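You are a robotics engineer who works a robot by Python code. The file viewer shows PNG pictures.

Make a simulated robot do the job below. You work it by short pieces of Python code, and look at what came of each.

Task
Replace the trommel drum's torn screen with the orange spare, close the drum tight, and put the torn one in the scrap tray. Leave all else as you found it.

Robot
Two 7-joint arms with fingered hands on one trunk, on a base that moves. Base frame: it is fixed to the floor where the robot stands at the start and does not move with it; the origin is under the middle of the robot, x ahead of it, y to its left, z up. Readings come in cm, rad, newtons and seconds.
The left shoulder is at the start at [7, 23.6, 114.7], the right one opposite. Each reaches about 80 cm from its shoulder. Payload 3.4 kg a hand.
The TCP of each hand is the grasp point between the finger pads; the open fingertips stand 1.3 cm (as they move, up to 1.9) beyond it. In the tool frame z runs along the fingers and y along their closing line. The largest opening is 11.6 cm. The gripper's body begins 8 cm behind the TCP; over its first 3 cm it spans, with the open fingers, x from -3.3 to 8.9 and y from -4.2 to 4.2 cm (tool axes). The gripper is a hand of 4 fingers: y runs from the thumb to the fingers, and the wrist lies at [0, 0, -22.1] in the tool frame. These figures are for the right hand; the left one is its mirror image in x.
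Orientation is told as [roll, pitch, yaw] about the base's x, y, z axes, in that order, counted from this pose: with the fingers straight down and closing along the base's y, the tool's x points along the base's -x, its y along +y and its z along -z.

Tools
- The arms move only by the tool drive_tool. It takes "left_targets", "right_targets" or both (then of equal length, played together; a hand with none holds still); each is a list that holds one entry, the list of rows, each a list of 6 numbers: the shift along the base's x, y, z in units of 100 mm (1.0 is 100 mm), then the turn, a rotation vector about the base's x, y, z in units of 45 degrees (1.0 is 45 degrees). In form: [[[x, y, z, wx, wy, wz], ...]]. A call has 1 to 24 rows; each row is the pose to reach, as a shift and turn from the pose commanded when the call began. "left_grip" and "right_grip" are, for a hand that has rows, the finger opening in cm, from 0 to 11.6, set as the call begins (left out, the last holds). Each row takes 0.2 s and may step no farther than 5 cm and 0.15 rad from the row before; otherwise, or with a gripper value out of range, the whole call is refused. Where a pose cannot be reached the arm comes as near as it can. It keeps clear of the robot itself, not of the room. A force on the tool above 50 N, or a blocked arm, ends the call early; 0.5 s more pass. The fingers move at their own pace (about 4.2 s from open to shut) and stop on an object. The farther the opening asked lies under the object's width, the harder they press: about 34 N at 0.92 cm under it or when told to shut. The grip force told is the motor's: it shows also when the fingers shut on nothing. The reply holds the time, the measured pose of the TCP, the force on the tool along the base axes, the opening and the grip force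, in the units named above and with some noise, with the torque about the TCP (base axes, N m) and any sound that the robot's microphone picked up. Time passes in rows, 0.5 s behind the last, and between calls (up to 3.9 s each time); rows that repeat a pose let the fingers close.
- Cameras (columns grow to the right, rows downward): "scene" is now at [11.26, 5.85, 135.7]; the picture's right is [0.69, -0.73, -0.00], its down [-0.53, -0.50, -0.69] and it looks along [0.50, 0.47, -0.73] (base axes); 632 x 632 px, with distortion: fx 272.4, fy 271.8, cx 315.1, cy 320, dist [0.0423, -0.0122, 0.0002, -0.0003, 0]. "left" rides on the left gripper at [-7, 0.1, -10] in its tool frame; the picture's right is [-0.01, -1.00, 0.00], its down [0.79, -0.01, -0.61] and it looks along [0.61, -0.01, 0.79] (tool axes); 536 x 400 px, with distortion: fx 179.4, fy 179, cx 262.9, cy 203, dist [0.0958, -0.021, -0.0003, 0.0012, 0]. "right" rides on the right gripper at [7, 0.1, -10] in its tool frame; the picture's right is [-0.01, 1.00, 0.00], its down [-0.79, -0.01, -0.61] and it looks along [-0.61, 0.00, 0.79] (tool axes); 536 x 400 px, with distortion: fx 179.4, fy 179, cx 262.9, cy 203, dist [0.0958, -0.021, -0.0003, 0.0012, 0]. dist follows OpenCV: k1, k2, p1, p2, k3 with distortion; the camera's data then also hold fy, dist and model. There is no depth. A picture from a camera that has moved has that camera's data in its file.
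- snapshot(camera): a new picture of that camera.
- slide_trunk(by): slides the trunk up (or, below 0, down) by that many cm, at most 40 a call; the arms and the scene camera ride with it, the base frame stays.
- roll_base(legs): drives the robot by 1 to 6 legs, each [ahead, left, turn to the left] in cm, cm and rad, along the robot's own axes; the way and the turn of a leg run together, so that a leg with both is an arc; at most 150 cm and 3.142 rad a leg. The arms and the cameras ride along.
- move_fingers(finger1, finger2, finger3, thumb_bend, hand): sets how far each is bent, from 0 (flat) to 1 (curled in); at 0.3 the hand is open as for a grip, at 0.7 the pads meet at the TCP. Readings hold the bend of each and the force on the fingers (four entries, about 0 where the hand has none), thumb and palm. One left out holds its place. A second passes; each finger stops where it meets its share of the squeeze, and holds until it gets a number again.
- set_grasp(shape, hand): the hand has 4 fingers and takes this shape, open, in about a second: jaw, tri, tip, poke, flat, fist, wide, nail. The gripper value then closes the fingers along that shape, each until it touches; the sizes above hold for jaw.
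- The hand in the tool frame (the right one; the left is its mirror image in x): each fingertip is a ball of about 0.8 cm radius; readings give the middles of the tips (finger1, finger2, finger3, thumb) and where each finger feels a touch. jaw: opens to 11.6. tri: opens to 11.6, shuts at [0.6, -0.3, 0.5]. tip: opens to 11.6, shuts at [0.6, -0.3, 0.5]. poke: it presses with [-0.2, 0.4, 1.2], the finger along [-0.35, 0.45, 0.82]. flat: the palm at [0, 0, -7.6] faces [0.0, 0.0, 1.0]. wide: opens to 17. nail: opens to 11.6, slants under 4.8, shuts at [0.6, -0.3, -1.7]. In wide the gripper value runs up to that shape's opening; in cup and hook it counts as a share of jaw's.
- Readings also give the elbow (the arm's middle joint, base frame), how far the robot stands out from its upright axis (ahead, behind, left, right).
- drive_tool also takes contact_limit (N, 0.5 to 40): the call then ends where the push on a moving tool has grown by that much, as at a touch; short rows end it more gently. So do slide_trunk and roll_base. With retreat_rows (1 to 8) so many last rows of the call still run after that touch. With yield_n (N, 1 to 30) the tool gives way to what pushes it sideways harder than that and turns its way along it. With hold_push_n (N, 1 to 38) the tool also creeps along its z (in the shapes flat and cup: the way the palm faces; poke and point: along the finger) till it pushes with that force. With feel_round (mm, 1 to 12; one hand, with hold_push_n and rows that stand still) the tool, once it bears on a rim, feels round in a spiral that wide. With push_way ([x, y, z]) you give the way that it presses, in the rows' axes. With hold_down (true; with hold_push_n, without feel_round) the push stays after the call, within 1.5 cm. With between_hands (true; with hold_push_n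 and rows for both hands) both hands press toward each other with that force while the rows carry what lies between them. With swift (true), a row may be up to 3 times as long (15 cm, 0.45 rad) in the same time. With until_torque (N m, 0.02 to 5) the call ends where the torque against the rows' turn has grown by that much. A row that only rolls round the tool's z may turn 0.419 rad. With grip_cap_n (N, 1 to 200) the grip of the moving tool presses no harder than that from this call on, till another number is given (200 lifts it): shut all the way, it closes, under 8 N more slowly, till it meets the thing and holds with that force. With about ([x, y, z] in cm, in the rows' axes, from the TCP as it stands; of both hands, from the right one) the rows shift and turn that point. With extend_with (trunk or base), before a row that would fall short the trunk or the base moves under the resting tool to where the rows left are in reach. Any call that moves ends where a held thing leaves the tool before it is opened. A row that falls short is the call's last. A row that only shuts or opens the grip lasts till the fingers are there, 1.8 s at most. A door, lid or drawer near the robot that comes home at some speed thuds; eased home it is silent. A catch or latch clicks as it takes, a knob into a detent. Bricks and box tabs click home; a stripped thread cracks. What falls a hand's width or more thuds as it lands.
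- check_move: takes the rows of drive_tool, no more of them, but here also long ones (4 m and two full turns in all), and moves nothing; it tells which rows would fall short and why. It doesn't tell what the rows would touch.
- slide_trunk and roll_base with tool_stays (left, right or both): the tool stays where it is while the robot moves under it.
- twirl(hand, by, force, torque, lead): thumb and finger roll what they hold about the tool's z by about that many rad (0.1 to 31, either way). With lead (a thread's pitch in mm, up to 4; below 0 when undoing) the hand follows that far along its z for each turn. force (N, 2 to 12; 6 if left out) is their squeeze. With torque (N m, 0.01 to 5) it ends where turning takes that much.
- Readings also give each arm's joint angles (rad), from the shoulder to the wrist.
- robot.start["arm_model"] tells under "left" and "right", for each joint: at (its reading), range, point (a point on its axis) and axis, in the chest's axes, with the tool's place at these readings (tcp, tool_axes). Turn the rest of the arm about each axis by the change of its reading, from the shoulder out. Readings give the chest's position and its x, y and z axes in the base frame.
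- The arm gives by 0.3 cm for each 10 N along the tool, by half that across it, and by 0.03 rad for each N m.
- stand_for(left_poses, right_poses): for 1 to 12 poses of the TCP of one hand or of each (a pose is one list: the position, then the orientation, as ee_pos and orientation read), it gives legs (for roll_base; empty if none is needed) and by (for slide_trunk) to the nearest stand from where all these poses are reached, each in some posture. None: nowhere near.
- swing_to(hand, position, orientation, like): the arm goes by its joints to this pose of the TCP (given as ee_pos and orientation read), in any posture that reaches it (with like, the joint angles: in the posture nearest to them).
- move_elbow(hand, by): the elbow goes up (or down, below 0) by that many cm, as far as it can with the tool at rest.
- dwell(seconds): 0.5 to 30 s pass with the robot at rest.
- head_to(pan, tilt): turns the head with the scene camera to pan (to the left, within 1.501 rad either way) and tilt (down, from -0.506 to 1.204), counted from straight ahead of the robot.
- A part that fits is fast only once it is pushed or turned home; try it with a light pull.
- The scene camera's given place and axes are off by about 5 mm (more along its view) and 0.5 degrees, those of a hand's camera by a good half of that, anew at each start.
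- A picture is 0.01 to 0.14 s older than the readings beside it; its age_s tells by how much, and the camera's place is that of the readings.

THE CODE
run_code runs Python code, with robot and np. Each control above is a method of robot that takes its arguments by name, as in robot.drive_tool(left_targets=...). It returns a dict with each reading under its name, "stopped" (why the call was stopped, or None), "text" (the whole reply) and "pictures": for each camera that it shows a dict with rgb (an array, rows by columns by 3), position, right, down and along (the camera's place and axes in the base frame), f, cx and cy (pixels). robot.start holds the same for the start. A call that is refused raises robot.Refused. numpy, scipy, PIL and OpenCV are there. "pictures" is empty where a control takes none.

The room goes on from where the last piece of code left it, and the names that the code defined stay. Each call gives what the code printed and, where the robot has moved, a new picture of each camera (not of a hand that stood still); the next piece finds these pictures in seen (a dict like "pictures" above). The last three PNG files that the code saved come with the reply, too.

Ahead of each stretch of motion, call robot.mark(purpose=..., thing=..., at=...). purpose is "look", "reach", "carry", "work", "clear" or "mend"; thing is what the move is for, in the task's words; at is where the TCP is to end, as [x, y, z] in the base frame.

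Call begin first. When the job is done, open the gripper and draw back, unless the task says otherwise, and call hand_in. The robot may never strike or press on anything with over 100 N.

Request:
begin()

```text
The code runs in /workdir/runs/start0.
t: 0.0
left_ee_pos: [31.59, 35.6, 108.99]
left_orientation: [0.002, 0.0, 0.002]
left_force: [0.0, 0.3, -0.3]
left_torque: [0.01, 0.02, 0.02]
left_finger_gap: 11.59
left_grasp_force: 0.0
left_shape: jaw
left_bend: [0.3, 0.3, 0.3, 0.3]
left_finger forces: [0.0, 0.0, 0.0, 0.0, 0.0, 0.1]
left_fingertips: [[-1.9, 6.61, 0.49], [1.94, 6.54, 0.56], [1.89, -6.6, 0.47], [-1.83, -6.63, 0.53]]
left_joint angles: [0.483, 2.046, -0.084, 2.192, -0.976, 1.658, -1.059]
left_elbow: [3.76, 48.08, 126.84]
right_ee_pos: [28.49, 2.79, 110.5]
right_orientation: [-0.001, 0.002, 0.001]
right_force: [-0.3, 0.2, -0.4]
right_torque: [0.0, 0.01, -0.02]
right_finger_gap: 11.59
right_grasp_force: 0.0
right_shape: jaw
right_bend: [0.3, 0.3, 0.3, 0.3]
right_finger forces: [0.1, 0.0, 0.0, 0.0, 0.0, 0.1]
right_fingertips: [[1.9, 6.61, 0.49], [-1.87, 6.59, 0.5], [-1.96, -6.6, 0.55], [1.91, -6.62, 0.49]]
right_joint angles: [1.761, 0.147, -1.138, 1.904, 1.918, -1.93, 0.293]
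right_elbow: [33.59, -25.23, 120.95]
trunk travel left (down, up): [-65.4, 28.6]
robot x, y, heading: [0.23, -0.0, 0.003]
stands out: [41.0, 26.3, 55.8, 31.5]
chest position: [0.39, 0.15, 114.77]
chest axes: [[1.0, 0.0, -0.0018], [0.0, 1.0, -0.0014], [0.0018, 0.0014, 1.0]]
head pan, tilt: [0.754, 0.812]
at 0 s; pictures: scene, right, left
```

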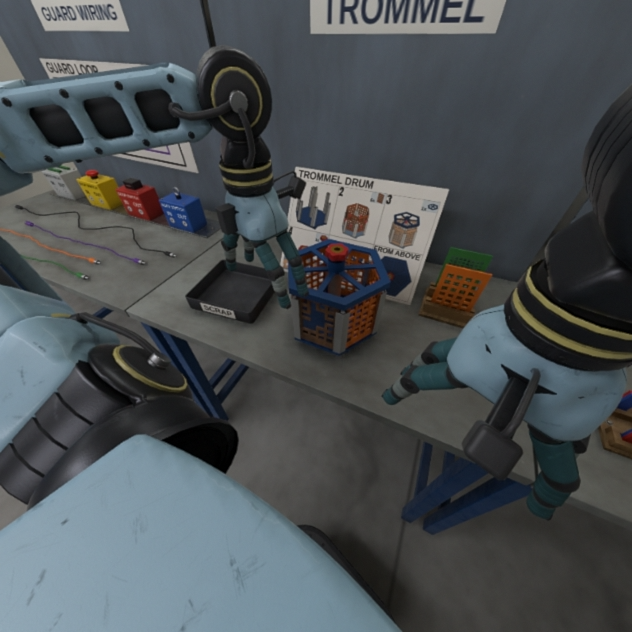

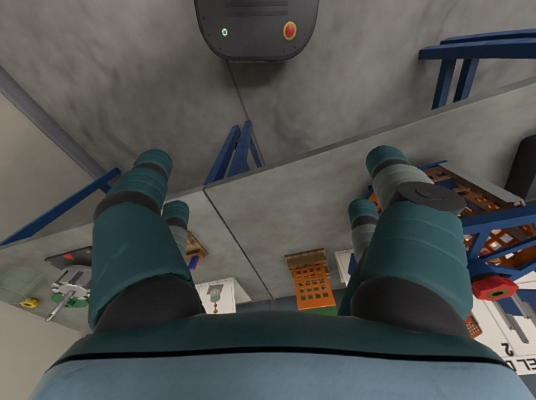

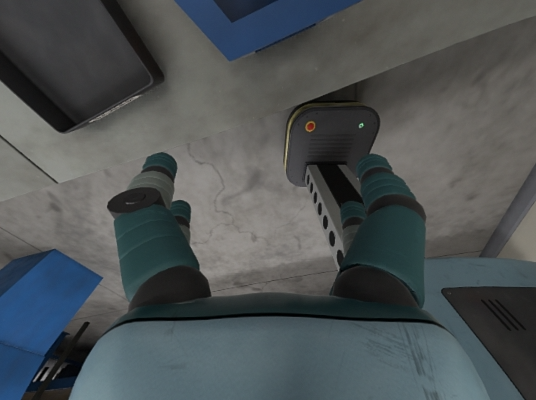

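```python
from PIL import Image
import cv2, os
print(robot.start.keys())
P=robot.start['pictures']
for k,v in P.items():
    print(k,{a:b for a,b in v.items() if a!='rgb'})
def crop(pic,x0,y0,x1,y1,name,s=None):
    rgb=pic['rgb'] if isinstance(pic,dict) else pic
    im=Image.fromarray(np.asarray(rgb).astype(np.uint8)).crop((x0,y0,x1,y1))
    if s is None: s=max(1,int(1100/max(x1-x0,y1-y0)))
    im=im.resize((int((x1-x0)*s),int((y1-y0)*s)),Image.BICUBIC); im.save(name); return s
print(crop(P['scene'],270,150,470,370,'a.png'))
print(crop(P['scene'],400,220,520,340,'b.png'))
print(robot.start['arm_model'])
```

```text
dict_keys(['stopped', 'text', 't', 'left_ee_pos', 'left_orientation', 'left_force', 'left_torque', 'left_finger_gap', 'left_grasp_force', 'left_shape', 'left_bend', 'left_finger forces', 'left_fingertips', 'left_joint angles', 'left_elbow', 'right_ee_pos', 'right_orientation', 'right_force', 'right_torque', 'right_finger_gap', 'right_grasp_force', 'right_shape', 'right_bend', 'right_finger forces', 'right_fingertips', 'right_joint angles', 'right_elbow', 'trunk travel left (down, up)', 'robot x, y, heading', 'stands out', 'chest position', 'chest axes', 'head pan, tilt', 'pictures', 'arm_model'])
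scene {'position': array([ 11.26,   5.85, 135.7 ]), 'right': array([ 6.852e-01, -7.284e-01, -2.000e-04]), 'down': array([-0.5296, -0.4979, -0.6867]), 'along': array([ 0.5001,  0.4706, -0.7269]), 'f': 272.4, 'cx': 315.1, 'cy': 320.0, 'fy': 271.8, 'dist': array([ 0.0423, -0.0122,  0.0002, -0.0003,  0.    ]), 'model': 'radial', 'age_s': 0.043}
right {'position': array([ 21.48,   2.75, 120.53]), 'right': array([ 8.6e-03,  1.0e+00, -2.0e-04]), 'down': array([ 0.7952, -0.0066,  0.6063]), 'along': array([ 0.6062, -0.0054, -0.7953]), 'f': 179.4, 'cx': 262.9, 'cy': 203.0, 'fy': 179.0, 'dist': array([ 0.0958, -0.021 , -0.0003,  0.0012,  0.    ]), 'model': 'radial', 'age_s': 0.048}
left {'position': array([ 38.38,  35.6 , 118.78]), 'right': array([ 9.8e-03, -1.0e+00,  8.0e-04]), 'down': array([-0.7941, -0.0073,  0.6077]), 'along': array([-0.6076, -0.0066, -0.7942]), 'f': 179.4, 'cx': 262.9, 'cy': 203.0, 'fy': 179.0, 'dist': array([ 0.0958, -0.021 , -0.0003,  0.0012,  0.    ]), 'model': 'radial', 'age_s': 0.031}
5
9
{'left': {'at': [0.48346, 2.045, -0.08343, 2.19144, -0.97512, 1.65841, -1.06011], 'range': [[-1.15192, 2.96706], [-0.40143, 2.56563], [-2.56563, 2.56563], [0.03491, 2.51327], [-2.86234, 2.86234], [-2.00713, 2.00713], [-3.00197, 3.00197]], 'point': [[6.79, 16.75, 0.05], [6.79, 23.44, 0.05], [5.05, 30.74, 3.38], [3.6, 47.87, 12.28], [13.07, 45.28, 14.76], [31.0, 35.24, 16.6], [31.02, 35.25, 11.1]], 'axis': [[0.0, -1.0, -0.0014], [0.8845, -0.0007, 0.4665], [0.213, -0.8891, -0.4051], [0.3398, 0.4562, -0.8225], [-0.8691, 0.4866, -0.0892], [0.4883, 0.8727, 0.0035], [-0.0032, -0.0022, 1.0]], 'slides': [False, False, False, False, False, False, False], 'tcp': [31.07, 35.29, -5.55], 'tool_axes': [[-1.0, -0.0005, -0.0032], [-0.0005, 1.0, 0.0022], [0.0032, 0.0022, -1.0]]}, 'right':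 {'at': [1.76069, 0.14608, -1.13743, 1.90503, 1.91881, -1.93016, 0.29322], 'range': [[-1.15192, 2.96706], [-0.40143, 2.56563], [-2.56563, 2.56563], [0.03491, 2.51327], [-2.86234, 2.86234], [-2.00713, 2.00713], [-3.00197, 3.00197]], 'point': [[6.79, -17.08, 0.0], [6.79, -23.77, -0.01], [14.76, -24.97, 1.53], [33.5, -25.19, 6.39], [33.54, -16.04, 10.74], [27.93, 2.44, 18.02], [27.94, 2.45, 12.52]], 'axis': [[0.0, -1.0, -0.0014], [0.1905, 0.0014, -0.9817], [0.9712, -0.1458, 0.1882], [-0.2328, -0.4168, 0.8787], [-0.2717, 0.8954, 0.3527], [0.9572, 0.2893, 0.0028], [0.0023, 0.0019, -1.0]], 'slides': [False, False, False, False, False, False, False], 'tcp': [27.98, 2.48, -4.12], 'tool_axes': [[-1.0, -0.0002, -0.0023], [-0.0003, 1.0, 0.0019], [0.0023, 0.0019, -1.0]]}}
at 0 s; pictures: a.png, b.png
```

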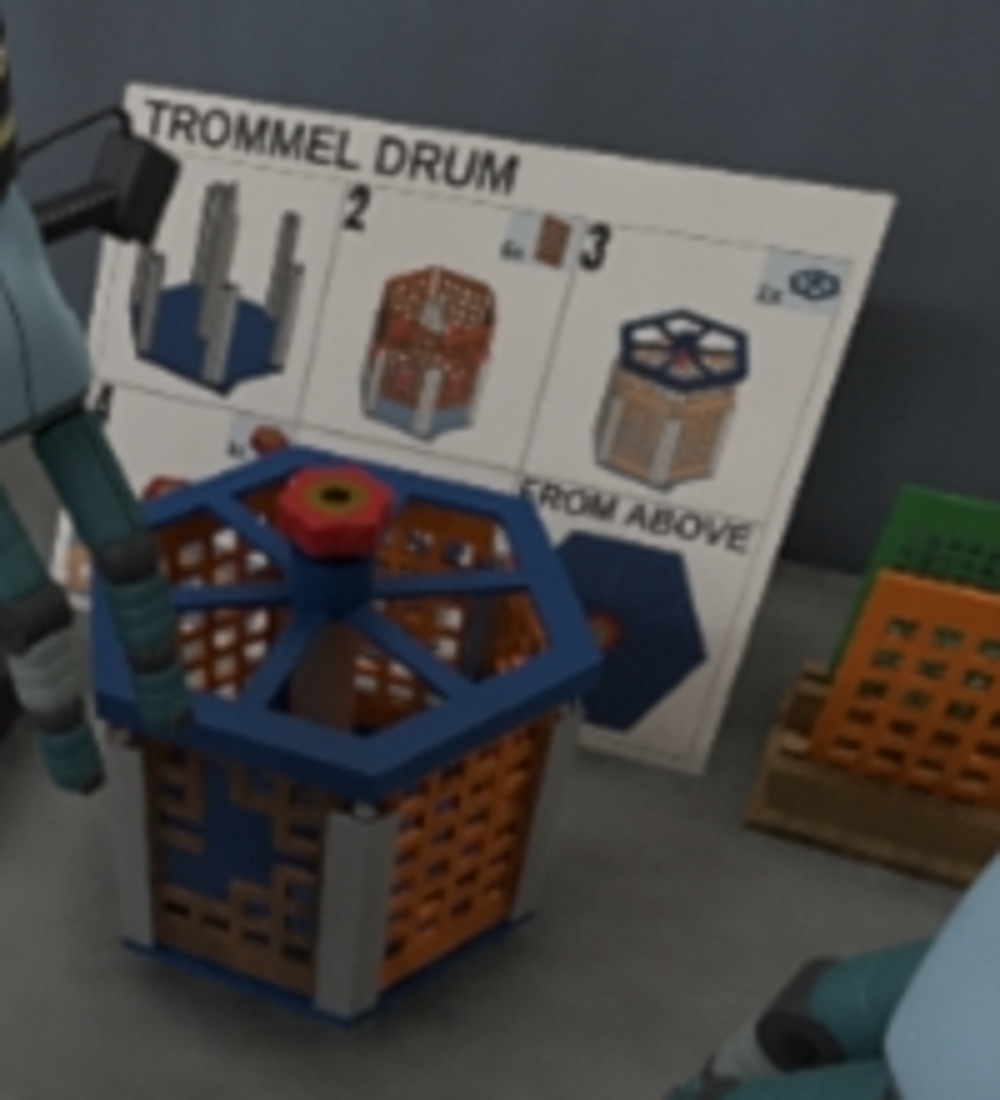

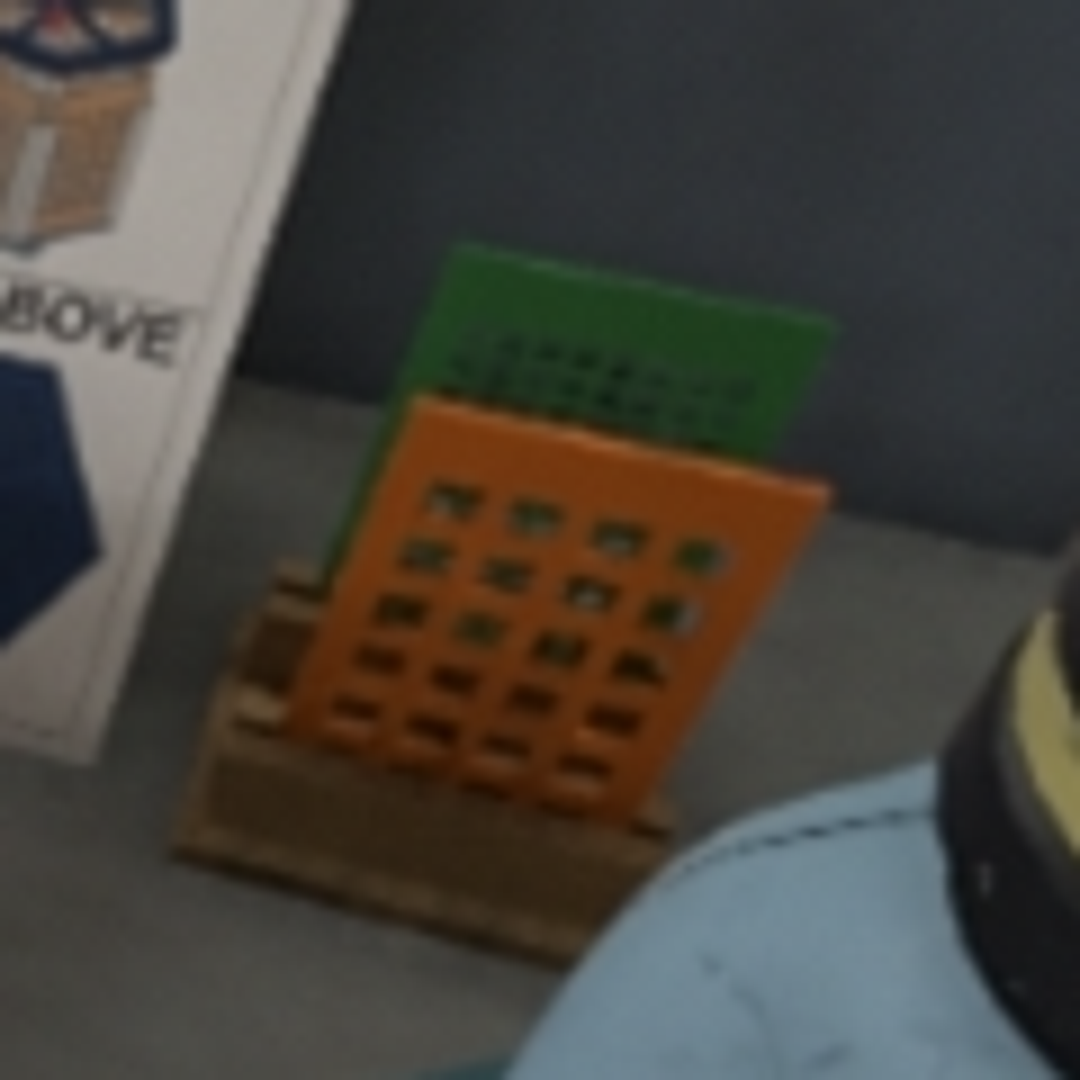

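```python
def K_of(p): return np.array([[p['f'],0,p['cx']],[0,p.get('fy',p['f']),p['cy']],[0,0,1.]])
def Rc(p):
    R=np.array([p['right'],p['down'],p['along']],float).T
    u,s,vt=np.linalg.svd(R); return u@vt
def ray(p,u,v):
    xy=cv2.undistortPointsIter(np.array([[[u,v]]],float),K_of(p),np.array(p['dist'],float),None,None,(cv2.TERM_CRITERIA_COUNT|cv2.TERM_CRITERIA_EPS,100,1e-9))[0,0]
    d=Rc(p)@np.array([xy[0],xy[1],1.]); return np.array(p['position'],float),d/np.linalg.norm(d)
def proj(p,X):
    X=np.atleast_2d(np.array(X,float)); Xc=(X-np.array(p['position']))@Rc(p)
    x=Xc[:,0]/Xc[:,2]; y=Xc[:,1]/Xc[:,2]; k1,k2,p1,p2,k3=p['dist']; r2=x*x+y*y
    rad=1+k1*r2+k2*r2**2+k3*r2**3
    xd=x*rad+2*p1*x*y+p2*(r2+2*x*x); yd=y*rad+p1*(r2+2*y*y)+2*p2*x*y
    return np.stack([p['f']*xd+p['cx'],p['fy']*yd+p['cy']],1)
def onz(p,u,v,z):
    o,d=ray(p,u,v); return o+d*(z-o[2])/d[2]
def tri(obs):
    A=np.zeros((3,3));b=np.zeros(3);rs=[]
    for p,u,v in obs:
        o,d=ray(p,u,v);M=np.eye(3)-np.outer(d,d);A+=M;b+=M@o;rs.append((o,M))
    X=np.linalg.solve(A,b); return X,[round(float(np.linalg.norm(M@(X-o))),2) for o,M in rs]
np.set_printoptions(precision=2,suppress=True)
S0=P['scene'];R0=P['right'];L0=P['left']
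print(crop(R0,400,140,536,400,'a.png',4))
print(crop(R0,260,230,380,330,'b.png',9))
print(crop(S0,170,220,400,370,'c.png',5))
```

```text
4
9
5
at 0 s; pictures: a.png, b.png, c.png
```

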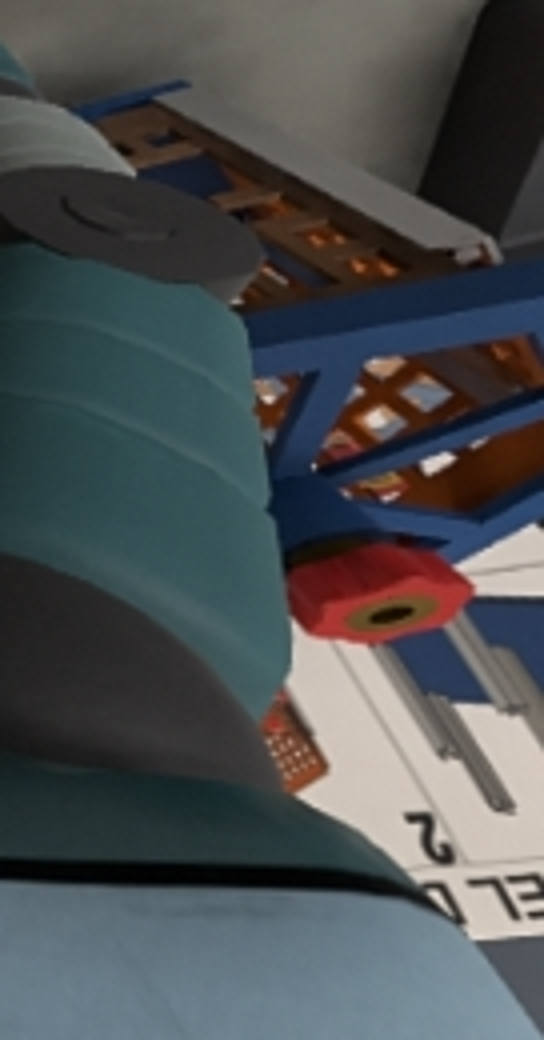

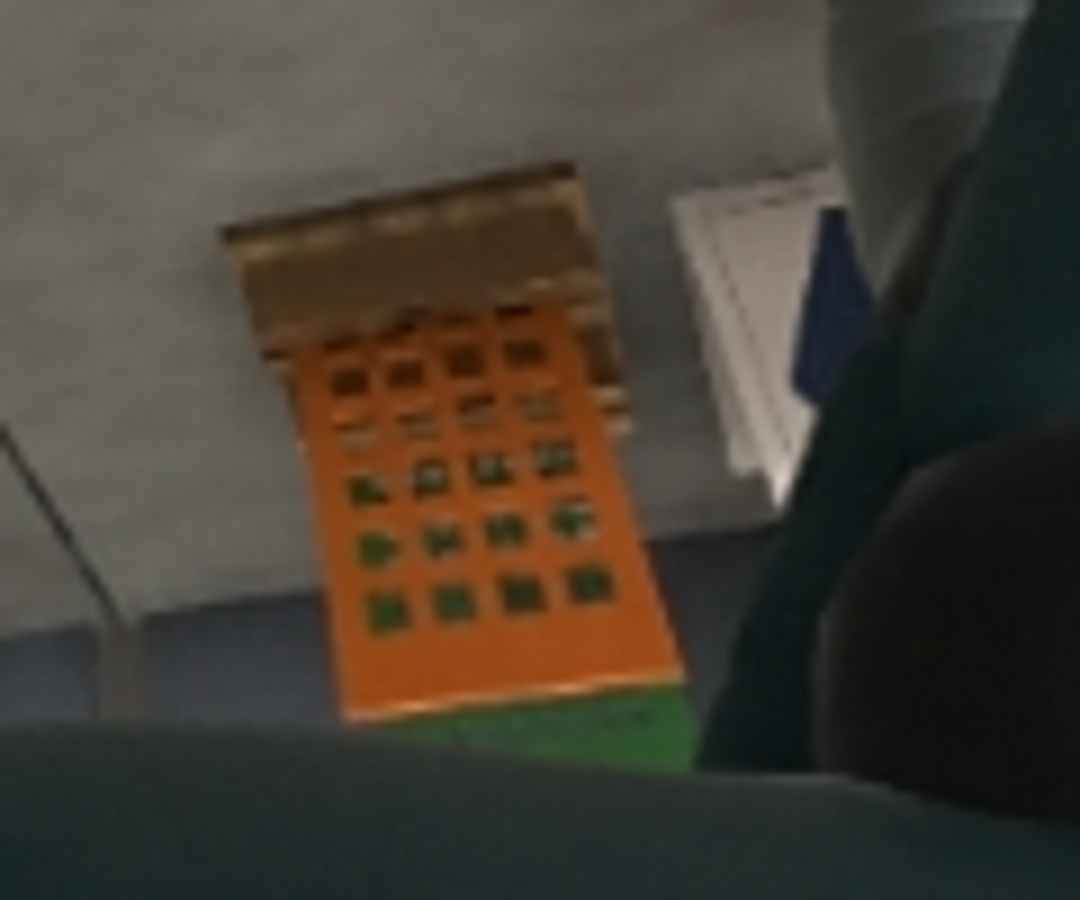

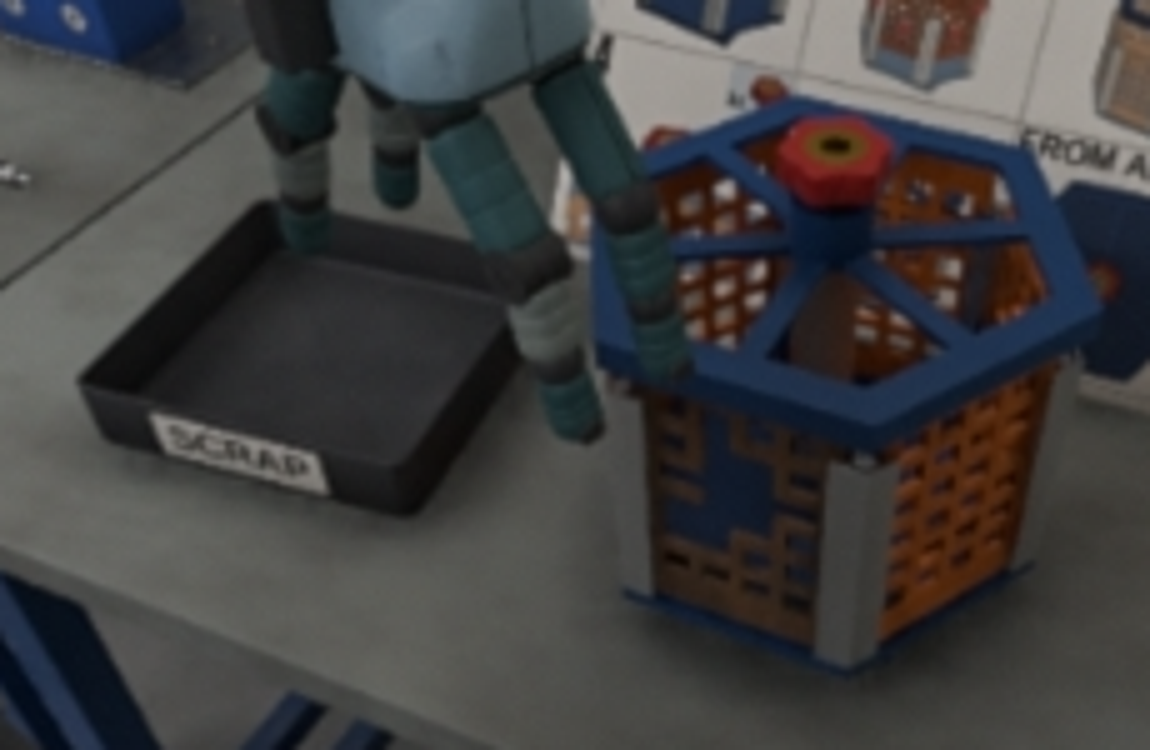

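```python
def c(p,x0,y0,s,u,v): return (p,x0+u/s-.5,y0+v/s-.5)
print('knob',tri([c(S0,270,150,5,337,495),c(R0,400,140,4,391,614)]))
print('sp L',tri([c(S0,400,220,9,415,397),c(R0,260,230,9,682,676)]))
print('sp R',tri([c(S0,400,220,9,830,487),c(R0,260,230,9,345,720)]))
print('rack',tri([c(S0,400,220,9,170,857),c(R0,260,230,9,575,160)]))
print('sign',tri([c(S0,400,220,9,92,765),c(R0,260,230,9,672,200)]))
print('drum base L',tri([c(S0,170,220,5,623,597),c(R0,400,140,4,190,84)]))
for z in (84,86,88):
  print(z)
  for nm,u,v in [('tray fl',100,445),('tray fr',410,517),('drumL',623,599),('drumF',848,678),('drumR',1033,570),('edge',0,545),('edge',500,748)]:
    print(nm,onz(*c(S0,170,220,5,u,v),z))
```

```text
knob (array([ 48.46,  35.04, 106.3 ]), [0.06, 0.06])
sp L (array([69.03, 19.95, 99.42]), [0.05, 0.05])
sp R (array([72.23, 11.21, 99.34]), [0.06, 0.06])
rack (array([65.58, 20.47, 85.1 ]), [0.14, 0.14])
sign (array([67.45, 24.02, 85.19]), [0.1, 0.1])
drum base L (array([37.08, 36.69, 87.24]), [0.12, 0.12])
84
tray fl [26.75 66.92 84.  ]
tray fr [34.84 50.56 84.  ]
drumL [38.57 38.6  84.  ]
drumF [42.46 27.55 84.  ]
drumR [53.86 25.09 84.  ]
edge [19.67 63.92 84.  ]
edge [28.91 36.39 84.  ]
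86
tray fl [26.15 64.56 86.  ]
tray fr [33.93 48.83 86.  ]
drumL [37.51 37.34 86.  ]
drumF [41.25 26.71 86.  ]
drumR [52.21 24.34 86.  ]
edge [19.34 61.68 86.  ]
edge [28.22 35.21 86.  ]
88
tray fl [25.55 62.19 88.  ]
tray fr [33.02 47.11 88.  ]
drumL [36.46 36.07 88.  ]
drumF [40.04 25.87 88.  ]
drumR [50.56 23.6  88.  ]
edge [19.02 59.43 88.  ]
edge [27.54 34.03 88.  ]
at 0 s; pictures: none, as the robot has not moved
```

```python
def snap(cam,n=6):
    ps=[]
    for i in range(n):
        r=robot.snapshot(camera=cam); ps.append(r['pictures'][cam])
    p=dict(ps[-1]); p['rgb']=np.mean([q['rgb'].astype(float) for q in ps],0)
    for k in('position','right','down','along'): p[k]=np.mean([q[k] for q in ps],0)
    p['sd']=np.std([q['position'] for q in ps],0); p['r']=r
    return p
def crop(pic,x0,y0,x1,y1,name,s=None,g=0.75,pts=None,lines=None):
    rgb=np.asarray(pic['rgb'],float)
    if s is None: s=max(1,int(1100/max(x1-x0,y1-y0)))
    a=rgb[y0:y1,x0:x1].astype(np.float32)
    a=cv2.resize(a,None,fx=s,fy=s,interpolation=cv2.INTER_CUBIC)
    a=np.ascontiguousarray((np.clip(a/255,0,1)**g*255).astype(np.uint8))
    def px(X): return (proj(pic,X)+.5-[x0,y0])*s
    if pts is not None:
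        for q in px(pts): cv2.circle(a,(int(q[0]),int(q[1])),3,(0,255,0),-1)
    if lines is not None:
        for A,B in lines:
            q=px(np.linspace(A,B,12)); cv2.polylines(a,[np.round(q).astype(np.int32)],False,(0,255,0),1,cv2.LINE_AA)
    Image.fromarray(a).save(name); return s
S0=snap('scene'); print(S0['position'],S0['sd'],S0['r']['text'][:300])
crop(S0,280,230,400,365,'a.png',8)
crop(S0,285,160,455,310,'b.png',7)
crop(S0,175,250,295,335,'c.png',9)
```

```text
[ 11.26   5.85 135.7 ] [0. 0. 0.] taken
at 0 s; pictures: a.png, b.png, c.png
```

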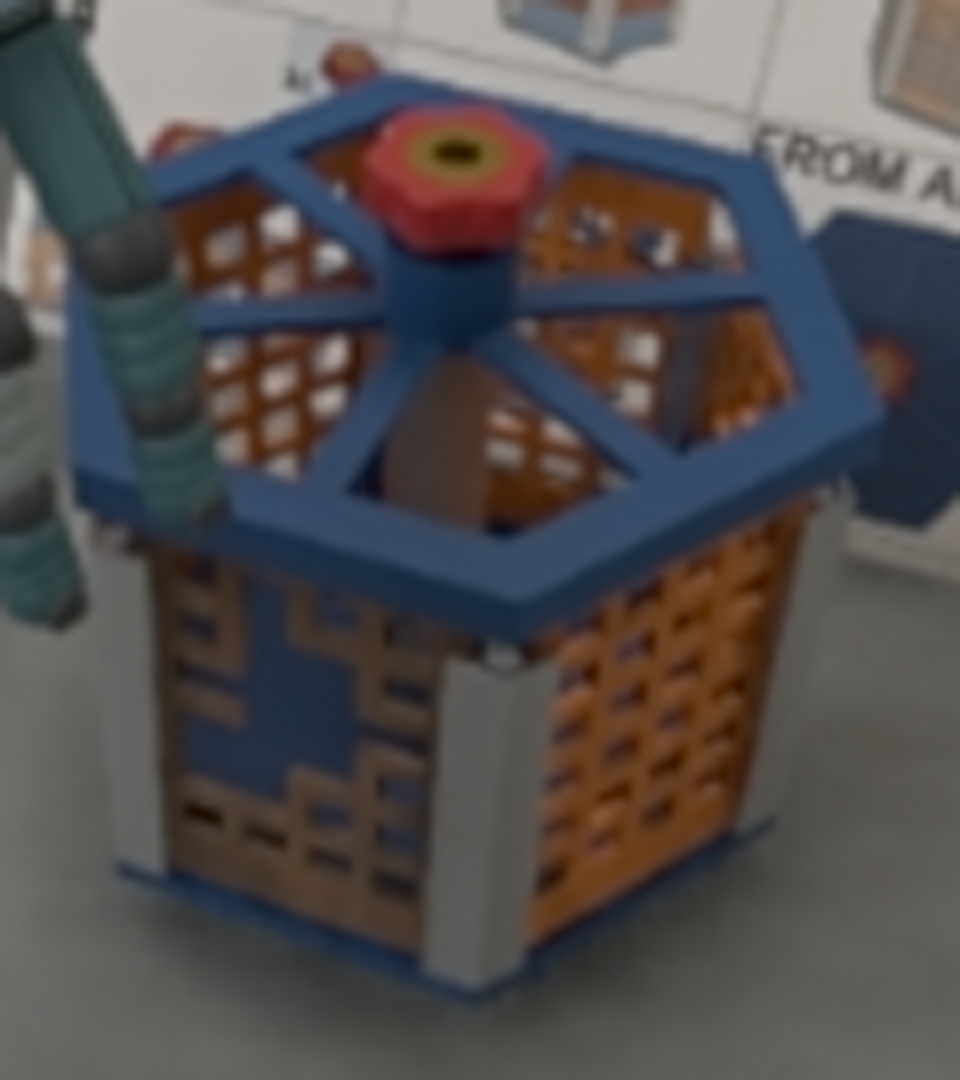

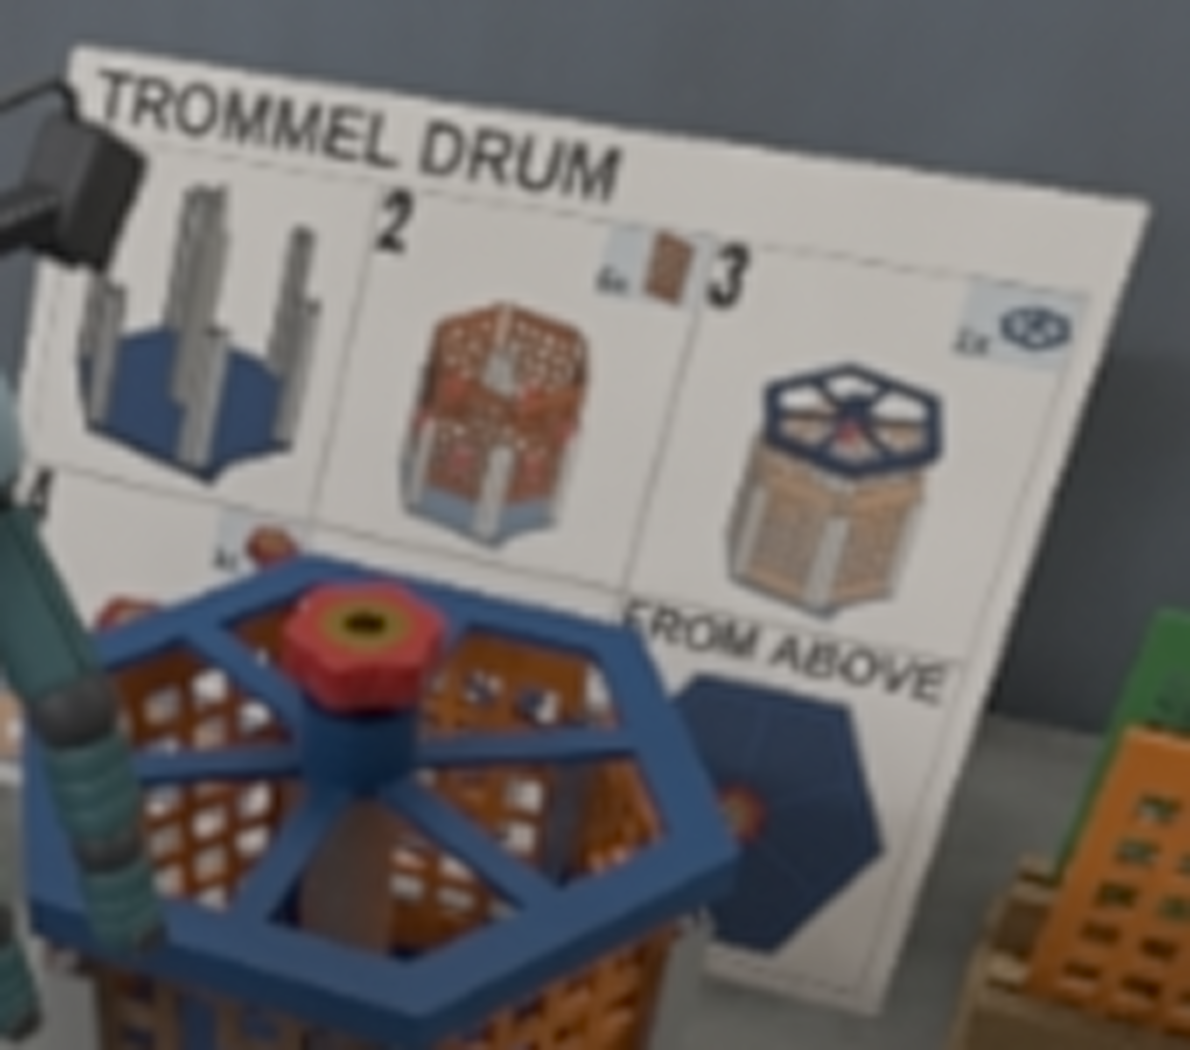

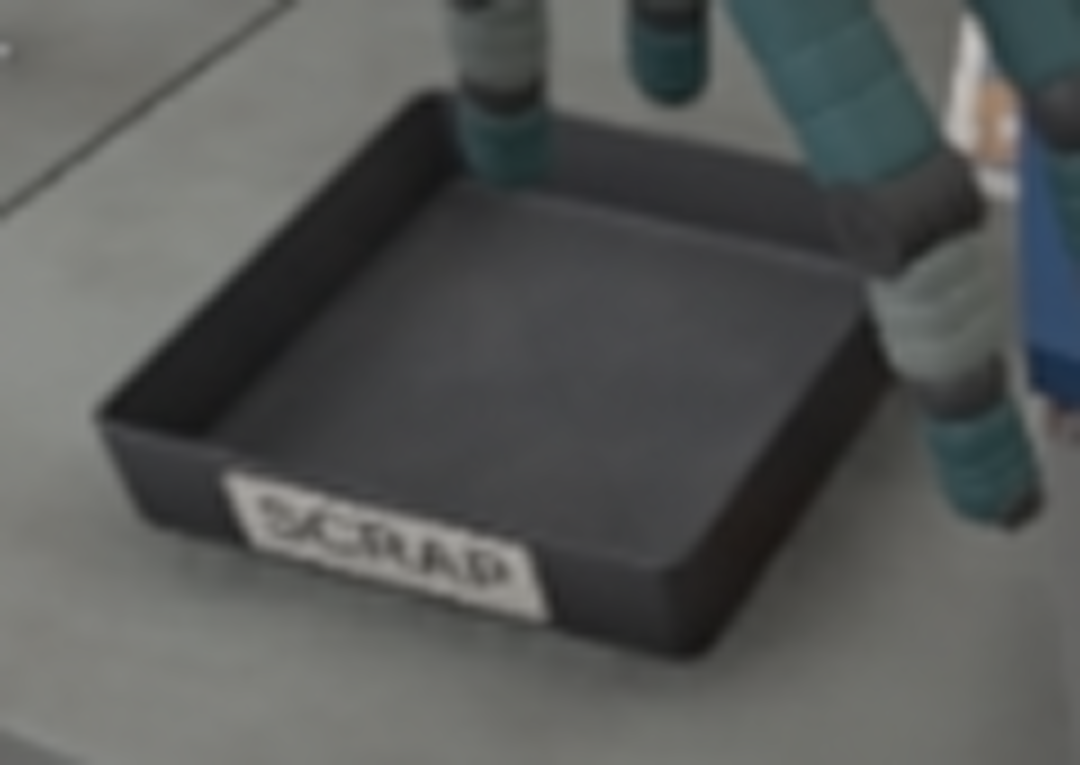

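```python
from scipy.optimize import least_squares
from scipy.spatial.transform import Rotation as Rot
for z in (100,101,102):
    pts=np.array([onz(*c(S0,280,230,8,u,v),z) for u,v in [(72,468),(525,603),(880,412),(762,165),(392,70)]])
    def res(q): 
        a=q[3]+np.arange(5)*np.pi/3
        return (np.c_[q[0]+q[2]*np.cos(a),q[1]+q[2]*np.sin(a)]-pts[:,:2]).ravel()
    s=least_squares(res,[48,35,11,np.radians(170)]); print(z,s.x[:3],np.degrees(s.x[3]),np.abs(s.fun).max())
for z in (88,88.5,89):
  print(z,[onz(*c(S0,175,250,9,u,v),z) for u,v in [(92,416),(675,572),(430,82)]])
print([onz(*c(S0,175,250,9,u,v),85.1) for u,v in [(148,523),(700,665)]])
print('knob', [onz(*c(S0,280,230,8,u,v),106.3) for u,v in [(362,165),(552,160)]],'hub',[onz(*c(S0,280,230,8,u,v),102) for u,v in [(385,300),(518,300)]])
print('base front',onz(R0,255,60,20),onz(R0,255,60,30),'legs',onz(S0,405,520,0),onz(S0,430,533,0),onz(S0,222,420,0))
AM=robot.start['arm_model']
def fk(h,q):
    m=AM[h];R=np.eye(3);t=np.zeros(3);pts=[]
    for i in range(7):
        a=np.array(m['axis'][i]);a=a/np.linalg.norm(a);p=np.array(m['point'][i])
        pts.append(R@p+t)
        Ri=Rot.from_rotvec(a*(q[i]-m['at'][i])).as_matrix()
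        t=t+R@(p-Ri@p);R=R@Ri
    return R@np.array(m['tcp'])+t,R@np.array(m['tool_axes']).T,np.array(pts)
print(fk('left',robot.start['left_joint angles']))
```

```text
100 [50.54 36.7  12.07] 168.85252780783117 0.27476364292974864
101 [49.44 35.83 11.73] 168.85252781040376 0.26706718020748355
102 [48.34 34.97 11.39] 168.85252780826966 0.259370717892331
88 [array([27.17, 67.45, 88.  ]), array([34.73, 50.11, 88.  ]), array([43.49, 74.88, 88.  ])]
88.5 [array([27. , 66.8, 88.5]), array([34.48, 49.65, 88.5 ]), array([43.16, 74.15, 88.5 ])]
89 [array([26.84, 66.15, 89.  ]), array([34.24, 49.19, 89.  ]), array([42.82, 73.43, 89.  ])]
[array([26.86, 65.65, 85.1 ]), array([34.37, 49.34, 85.1 ])]
knob [array([ 46.49,  36.41, 106.3 ]), array([ 49.83,  33.16, 106.3 ])] hub [array([ 47.31,  36.19, 102.  ]), array([ 49.68,  33.67, 102.  ])]
base front [21.51 -0.69 20.  ] [21.51 -0.34 30.  ] legs [49.05 -7.85  0.  ] [ 52.17 -16.9    0.  ] [21.74 80.26  0.  ]
(array([31.06, 35.31, -5.57]), array([[-1., -0.,  0.],
       [-0.,  1.,  0.],
       [-0.,  0., -1.]]), array([[ 6.79, 16.75,  0.05],
       [ 6.79, 23.44,  0.05],
       [ 5.05, 30.74,  3.39],
       [ 3.59, 47.86, 12.3 ],
       [13.07, 45.27, 14.77],
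       [31.  , 35.23, 16.58],
       [31.02, 35.25, 11.08]]))
at 0 s; pictures: none, as the robot has not moved
```

```python
D0=np.diag([-1.,1,-1])
def Rz(d): return Rot.from_euler('z',d,degrees=True).as_matrix()
def Rax(a,d): a=np.array(a,float); return Rot.from_rotvec(a/np.linalg.norm(a)*np.radians(d)).as_matrix()
def R_of(rpy): return Rot.from_euler('xyz',rpy).as_matrix()@D0
def rpy_of(R): return Rot.from_matrix(R@D0).as_euler('xyz')
def ik(h,p,R,q0,w=0.05):
    rg=np.array(AM[h]['range']);mid=rg.mean(1);hw=(rg[:,1]-rg[:,0])/2
    def f(q):
        pp,RR,_=fk(h,q); return np.r_[pp-p,30*Rot.from_matrix(RR@R.T).as_rotvec(),w*10*((q-mid)/hw)**3]
    s=least_squares(f,np.clip(q0,rg[:,0]+1e-3,rg[:,1]-1e-3),bounds=(rg[:,0],rg[:,1]),max_nfev=80)
    return s.x,np.linalg.norm(s.fun[:6]),fk(h,s.x)[2][3]
qL=np.array(robot.start['left_joint angles']);qR=np.array(robot.start['right_joint angles'])
for (n0,t0,zc) in [(15,18,120),(15,18,128)]:
    print('stand',n0,t0,zc)
    for h,nm,p,R in [('right','knob',(57.5,16.3,105.5),Rz(0)),('right','knob',(57.5,16.3,105.5),Rz(90)),('right','lid down',(54,-10,88),Rz(0)),('right','spare',(71.7,-9.5,99),Rz(90)),('right','spare-',(71.7,-9.5,99),Rz(-90)),('right','slot hi',(48,16.3,115),Rz(90)),('right','slot hi-',(48,16.3,115),Rz(-90)),('right','slot lo',(48,16.3,100),Rz(90)),
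        ('left','knob',(57.5,16.3,105.5),Rz(0)),('left','slot hi',(48,16.3,115),Rz(90)),('left','slot hi-',(48,16.3,115),Rz(-90)),('left','tray',(52,45,92),Rax([0,1,0],-60)@Rz(90)),('left','tray-',(52,45,92),Rax([0,1,0],-60)@Rz(-90)),('right','tray',(57,39,92),Rax([1,0,0],60)@Rz(0))]:
        q,e,el=ik(h,np.array(p)-[n0,t0,zc],R@D0,qL if h=='left' else qR); print(h,nm,q,round(e,2),el+[n0,t0,zc])
```

```text
stand 15 18 120
right knob [ 1.89  0.35 -1.7   1.69  1.87 -1.53 -0.25] 0.0 [ 47.21 -12.4  128.14]
right knob [ 1.88  0.35 -1.68  1.69  1.86 -1.53 -1.82] 0.0 [ 47.28 -12.43 127.9 ]
right lid down [ 1.15  1.25 -1.43  2.09  1.32 -1.41 -0.71] 0.0 [ 32.37 -30.78 115.62]
right spare [ 1.63  0.74 -1.64  1.26  1.62 -1.56 -2.62] 0.01 [ 43.91 -22.07 121.21]
right spare- [ 1.64  0.74 -1.65  1.26  1.63 -1.56  0.52] 0.0 [ 43.91 -22.05 121.38]
right slot hi [ 2.12  0.4  -1.55  1.9   2.13 -1.63 -1.62] 0.01 [ 44.13 -13.77 133.89]
right slot hi- [ 2.14  0.4  -1.56  1.9   2.14 -1.62  1.52] 0.01 [ 43.91 -13.78 134.23]
right slot lo [ 1.82  0.4  -1.72  2.08  1.75 -1.42 -1.5 ] 0.0 [ 47.34 -13.93 126.1 ]
left knob [-1.15  2.57  1.37  1.95 -1.24  1.33 -0.24] 7.64 [ 44.35  53.97 129.55]
left slot hi [-0.99  2.57  1.57  2.06 -1.    1.49  1.5 ] 6.23 [ 42.22  53.92 133.59]
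left slot hi- [-0.99  2.57  1.57  2.06 -1.    1.49 -1.64] 6.23 [ 42.22  53.92 133.59]
left tray [ 1.92  2.26 -2.57  2.51 -2.86  0.44  0.76] 6.68 [  7.44  63.6  112.35]
left tray- [ 1.92  2.26 -2.57  2.51 -2.86  0.44 -2.38] 6.69 [  7.45  63.6  112.35]
right tray [ 0.86  0.16 -1.26  1.47  1.4  -0.71 -0.64] 0.0 [ 43.18  -7.36 102.78]
stand 15 18 128
right knob [ 1.7   0.35 -1.72  1.72  1.68 -1.45 -0.22] 0.0 [ 48.27 -12.56 131.02]
right knob [ 1.7   0.35 -1.72  1.72  1.67 -1.45 -1.79] 0.0 [ 48.27 -12.58 130.92]
right lid down [ 0.87  1.15 -1.35  1.96  1.15 -1.29 -0.74] 0.0 [ 32.67 -29.61 119.65]
right spare [ 1.44  0.72 -1.58  1.23  1.51 -1.45 -2.63] 0.01 [ 44.02 -21.69 125.05]
right spare- [ 1.43  0.72 -1.56  1.23  1.5  -1.46  0.51] 0.0 [ 43.99 -21.69 124.8 ]
right slot hi [ 1.98  0.41 -1.63  2.03  1.95 -1.5  -1.55] 0.0 [ 45.94 -14.11 138.16]
right slot hi- [ 1.99  0.41 -1.65  2.03  1.96 -1.49  1.59] 0.0 [ 45.8  -14.08 138.51]
right slot lo [ 1.59  0.39 -1.78  2.06  1.5  -1.38 -1.47] 0.0 [ 48.15 -13.62 128.02]
left knob [-1.15  2.57  1.18  2.02 -1.33  1.13 -0.23] 8.68 [ 44.49  54.11 137.02]
left slot hi [-1.15  2.57  1.5   2.16 -1.2   1.39  1.56] 5.91 [ 44.23  53.93 137.89]
left slot hi- [-1.15  2.57  1.5   2.16 -1.2   1.39 -1.58] 5.92 [ 44.23  53.93 137.89]
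left tray [-0.01  1.39 -1.13  2.36 -0.74 -1.03 -1.23] 0.01 [ 22.96  67.89 120.61]
left tray- [-0.9   0.33  0.17  2.35 -2.86  0.42 -3.  ] 2.94 [  3.38  50.73 109.85]
right tray [ 0.72  0.09 -1.24  1.25  1.49 -0.65 -0.94] 0.0 [ 40.67  -5.45 107.99]
at 0 s; pictures: none, as the robot has not moved
```

```python
th=np.radians(19);N=np.array([np.cos(th),np.sin(th),0]);T=np.array([-np.sin(th),np.cos(th),0]);Z=np.array([0,0,1.])
def B(n,t,z): return n*N+t*T+z*Z
def nt(p): p=np.array(p); return np.stack([p@N,p@T,p@Z],-1)
goal=B(16,18,0)[:2]-[0.23,0]; dth=th-0.003
V=np.array([[np.sin(dth),-(1-np.cos(dth))],[1-np.cos(dth),np.sin(dth)]])/dth
leg=np.linalg.solve(V,goal);print(leg)
robot.mark(purpose='reach',thing='trommel drum',at=B(47.6,53.6,115).tolist())
r=robot.slide_trunk(by=6)
r=robot.roll_base(legs=[[float(leg[0]),float(leg[1]),float(dth)]]);print(r['stopped'])
r=robot.head_to(pan=0.0,tilt=0.95);print(r['text'])
```

```text
[12.61 20.54]
None
t: 5.2
left_ee_pos: [27.76, 66.2, 115.02]
left_orientation: [-0.002, 0.0, 0.32]
left_force: [-0.5, 0.2, 0.1]
left_torque: [0.0, -0.02, 0.01]
left_finger_gap: 11.59
left_grasp_force: 0.0
left_shape: jaw
left_bend: [0.3, 0.3, 0.3, 0.3]
left_finger forces: [0.0, 0.0, 0.0, 0.0, 0.1, 0.0]
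left_fingertips: [[-1.9, 6.61, 0.49], [1.94, 6.54, 0.56], [1.89, -6.6, 0.47], [-1.83, -6.63, 0.53]]
left_joint angles: [0.482, 2.047, -0.082, 2.19, -0.972, 1.658, -1.061]
left_elbow: [-2.59, 69.51, 133.1]
right_ee_pos: [35.0, 34.1, 116.59]
right_orientation: [-0.002, 0.003, 0.32]
right_force: [-0.1, -0.4, -0.2]
right_torque: [0.03, -0.03, -0.03]
right_finger_gap: 11.59
right_grasp_force: 0.1
right_shape: jaw
right_bend: [0.3, 0.3, 0.3, 0.3]
right_finger forces: [0.0, 0.0, 0.1, 0.1, 0.1, 0.1]
right_fingertips: [[1.9, 6.61, 0.49], [-1.87, 6.59, 0.5], [-1.96, -6.6, 0.55], [1.91, -6.62, 0.49]]
right_joint angles: [1.765, 0.147, -1.14, 1.904, 1.923, -1.929, 0.293]
right_elbow: [48.46, 9.45, 127.25]
trunk travel left (down, up): [-71.4, 22.6]
robot x, y, heading: [9.08, 22.27, 0.32]
stands out: [41.0, 26.3, 55.8, 31.5]
chest position: [9.14, 22.67, 120.7]
chest axes: [[0.9495, 0.3138, -0.0018], [-0.3138, 0.9495, -0.0014], [0.0013, 0.0019, 1.0]]
head pan, tilt: [0.002, 0.948]
at 5 s; pictures: scene, right, left
```

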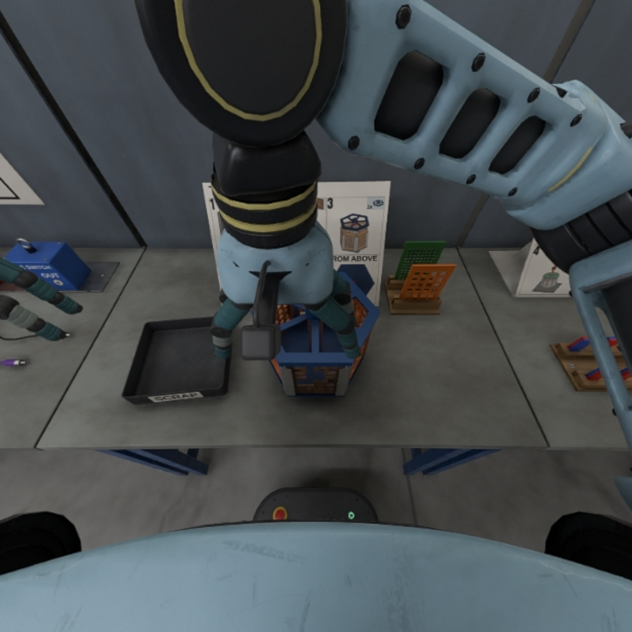

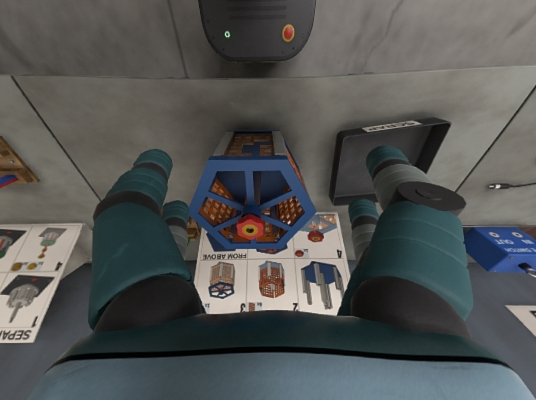

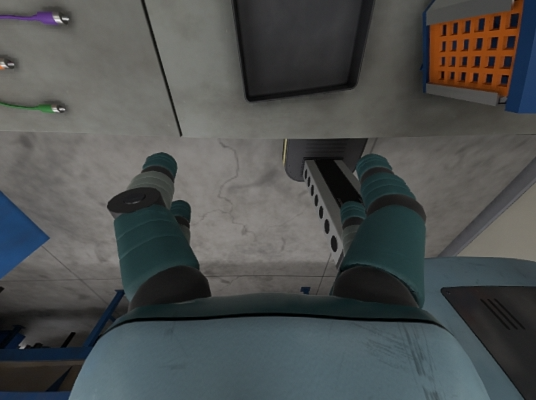

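```python
last=r
S1=snap('scene');R1=snap('right');L1=snap('left')
print(nt(S1['position']),nt(R1['position']),nt(L1['position']))
crop(R1,180,120,330,270,'a.png',7)
crop(L1,410,0,536,126,'b.png',8)
crop(S1,255,225,475,405,'c.png',5)
```

```text
[ 28.51  18.37 140.58] [ 37.41  20.93 126.62] [ 54.72  53.54 124.82]
at 5 s; pictures: a.png, b.png, c.png
```

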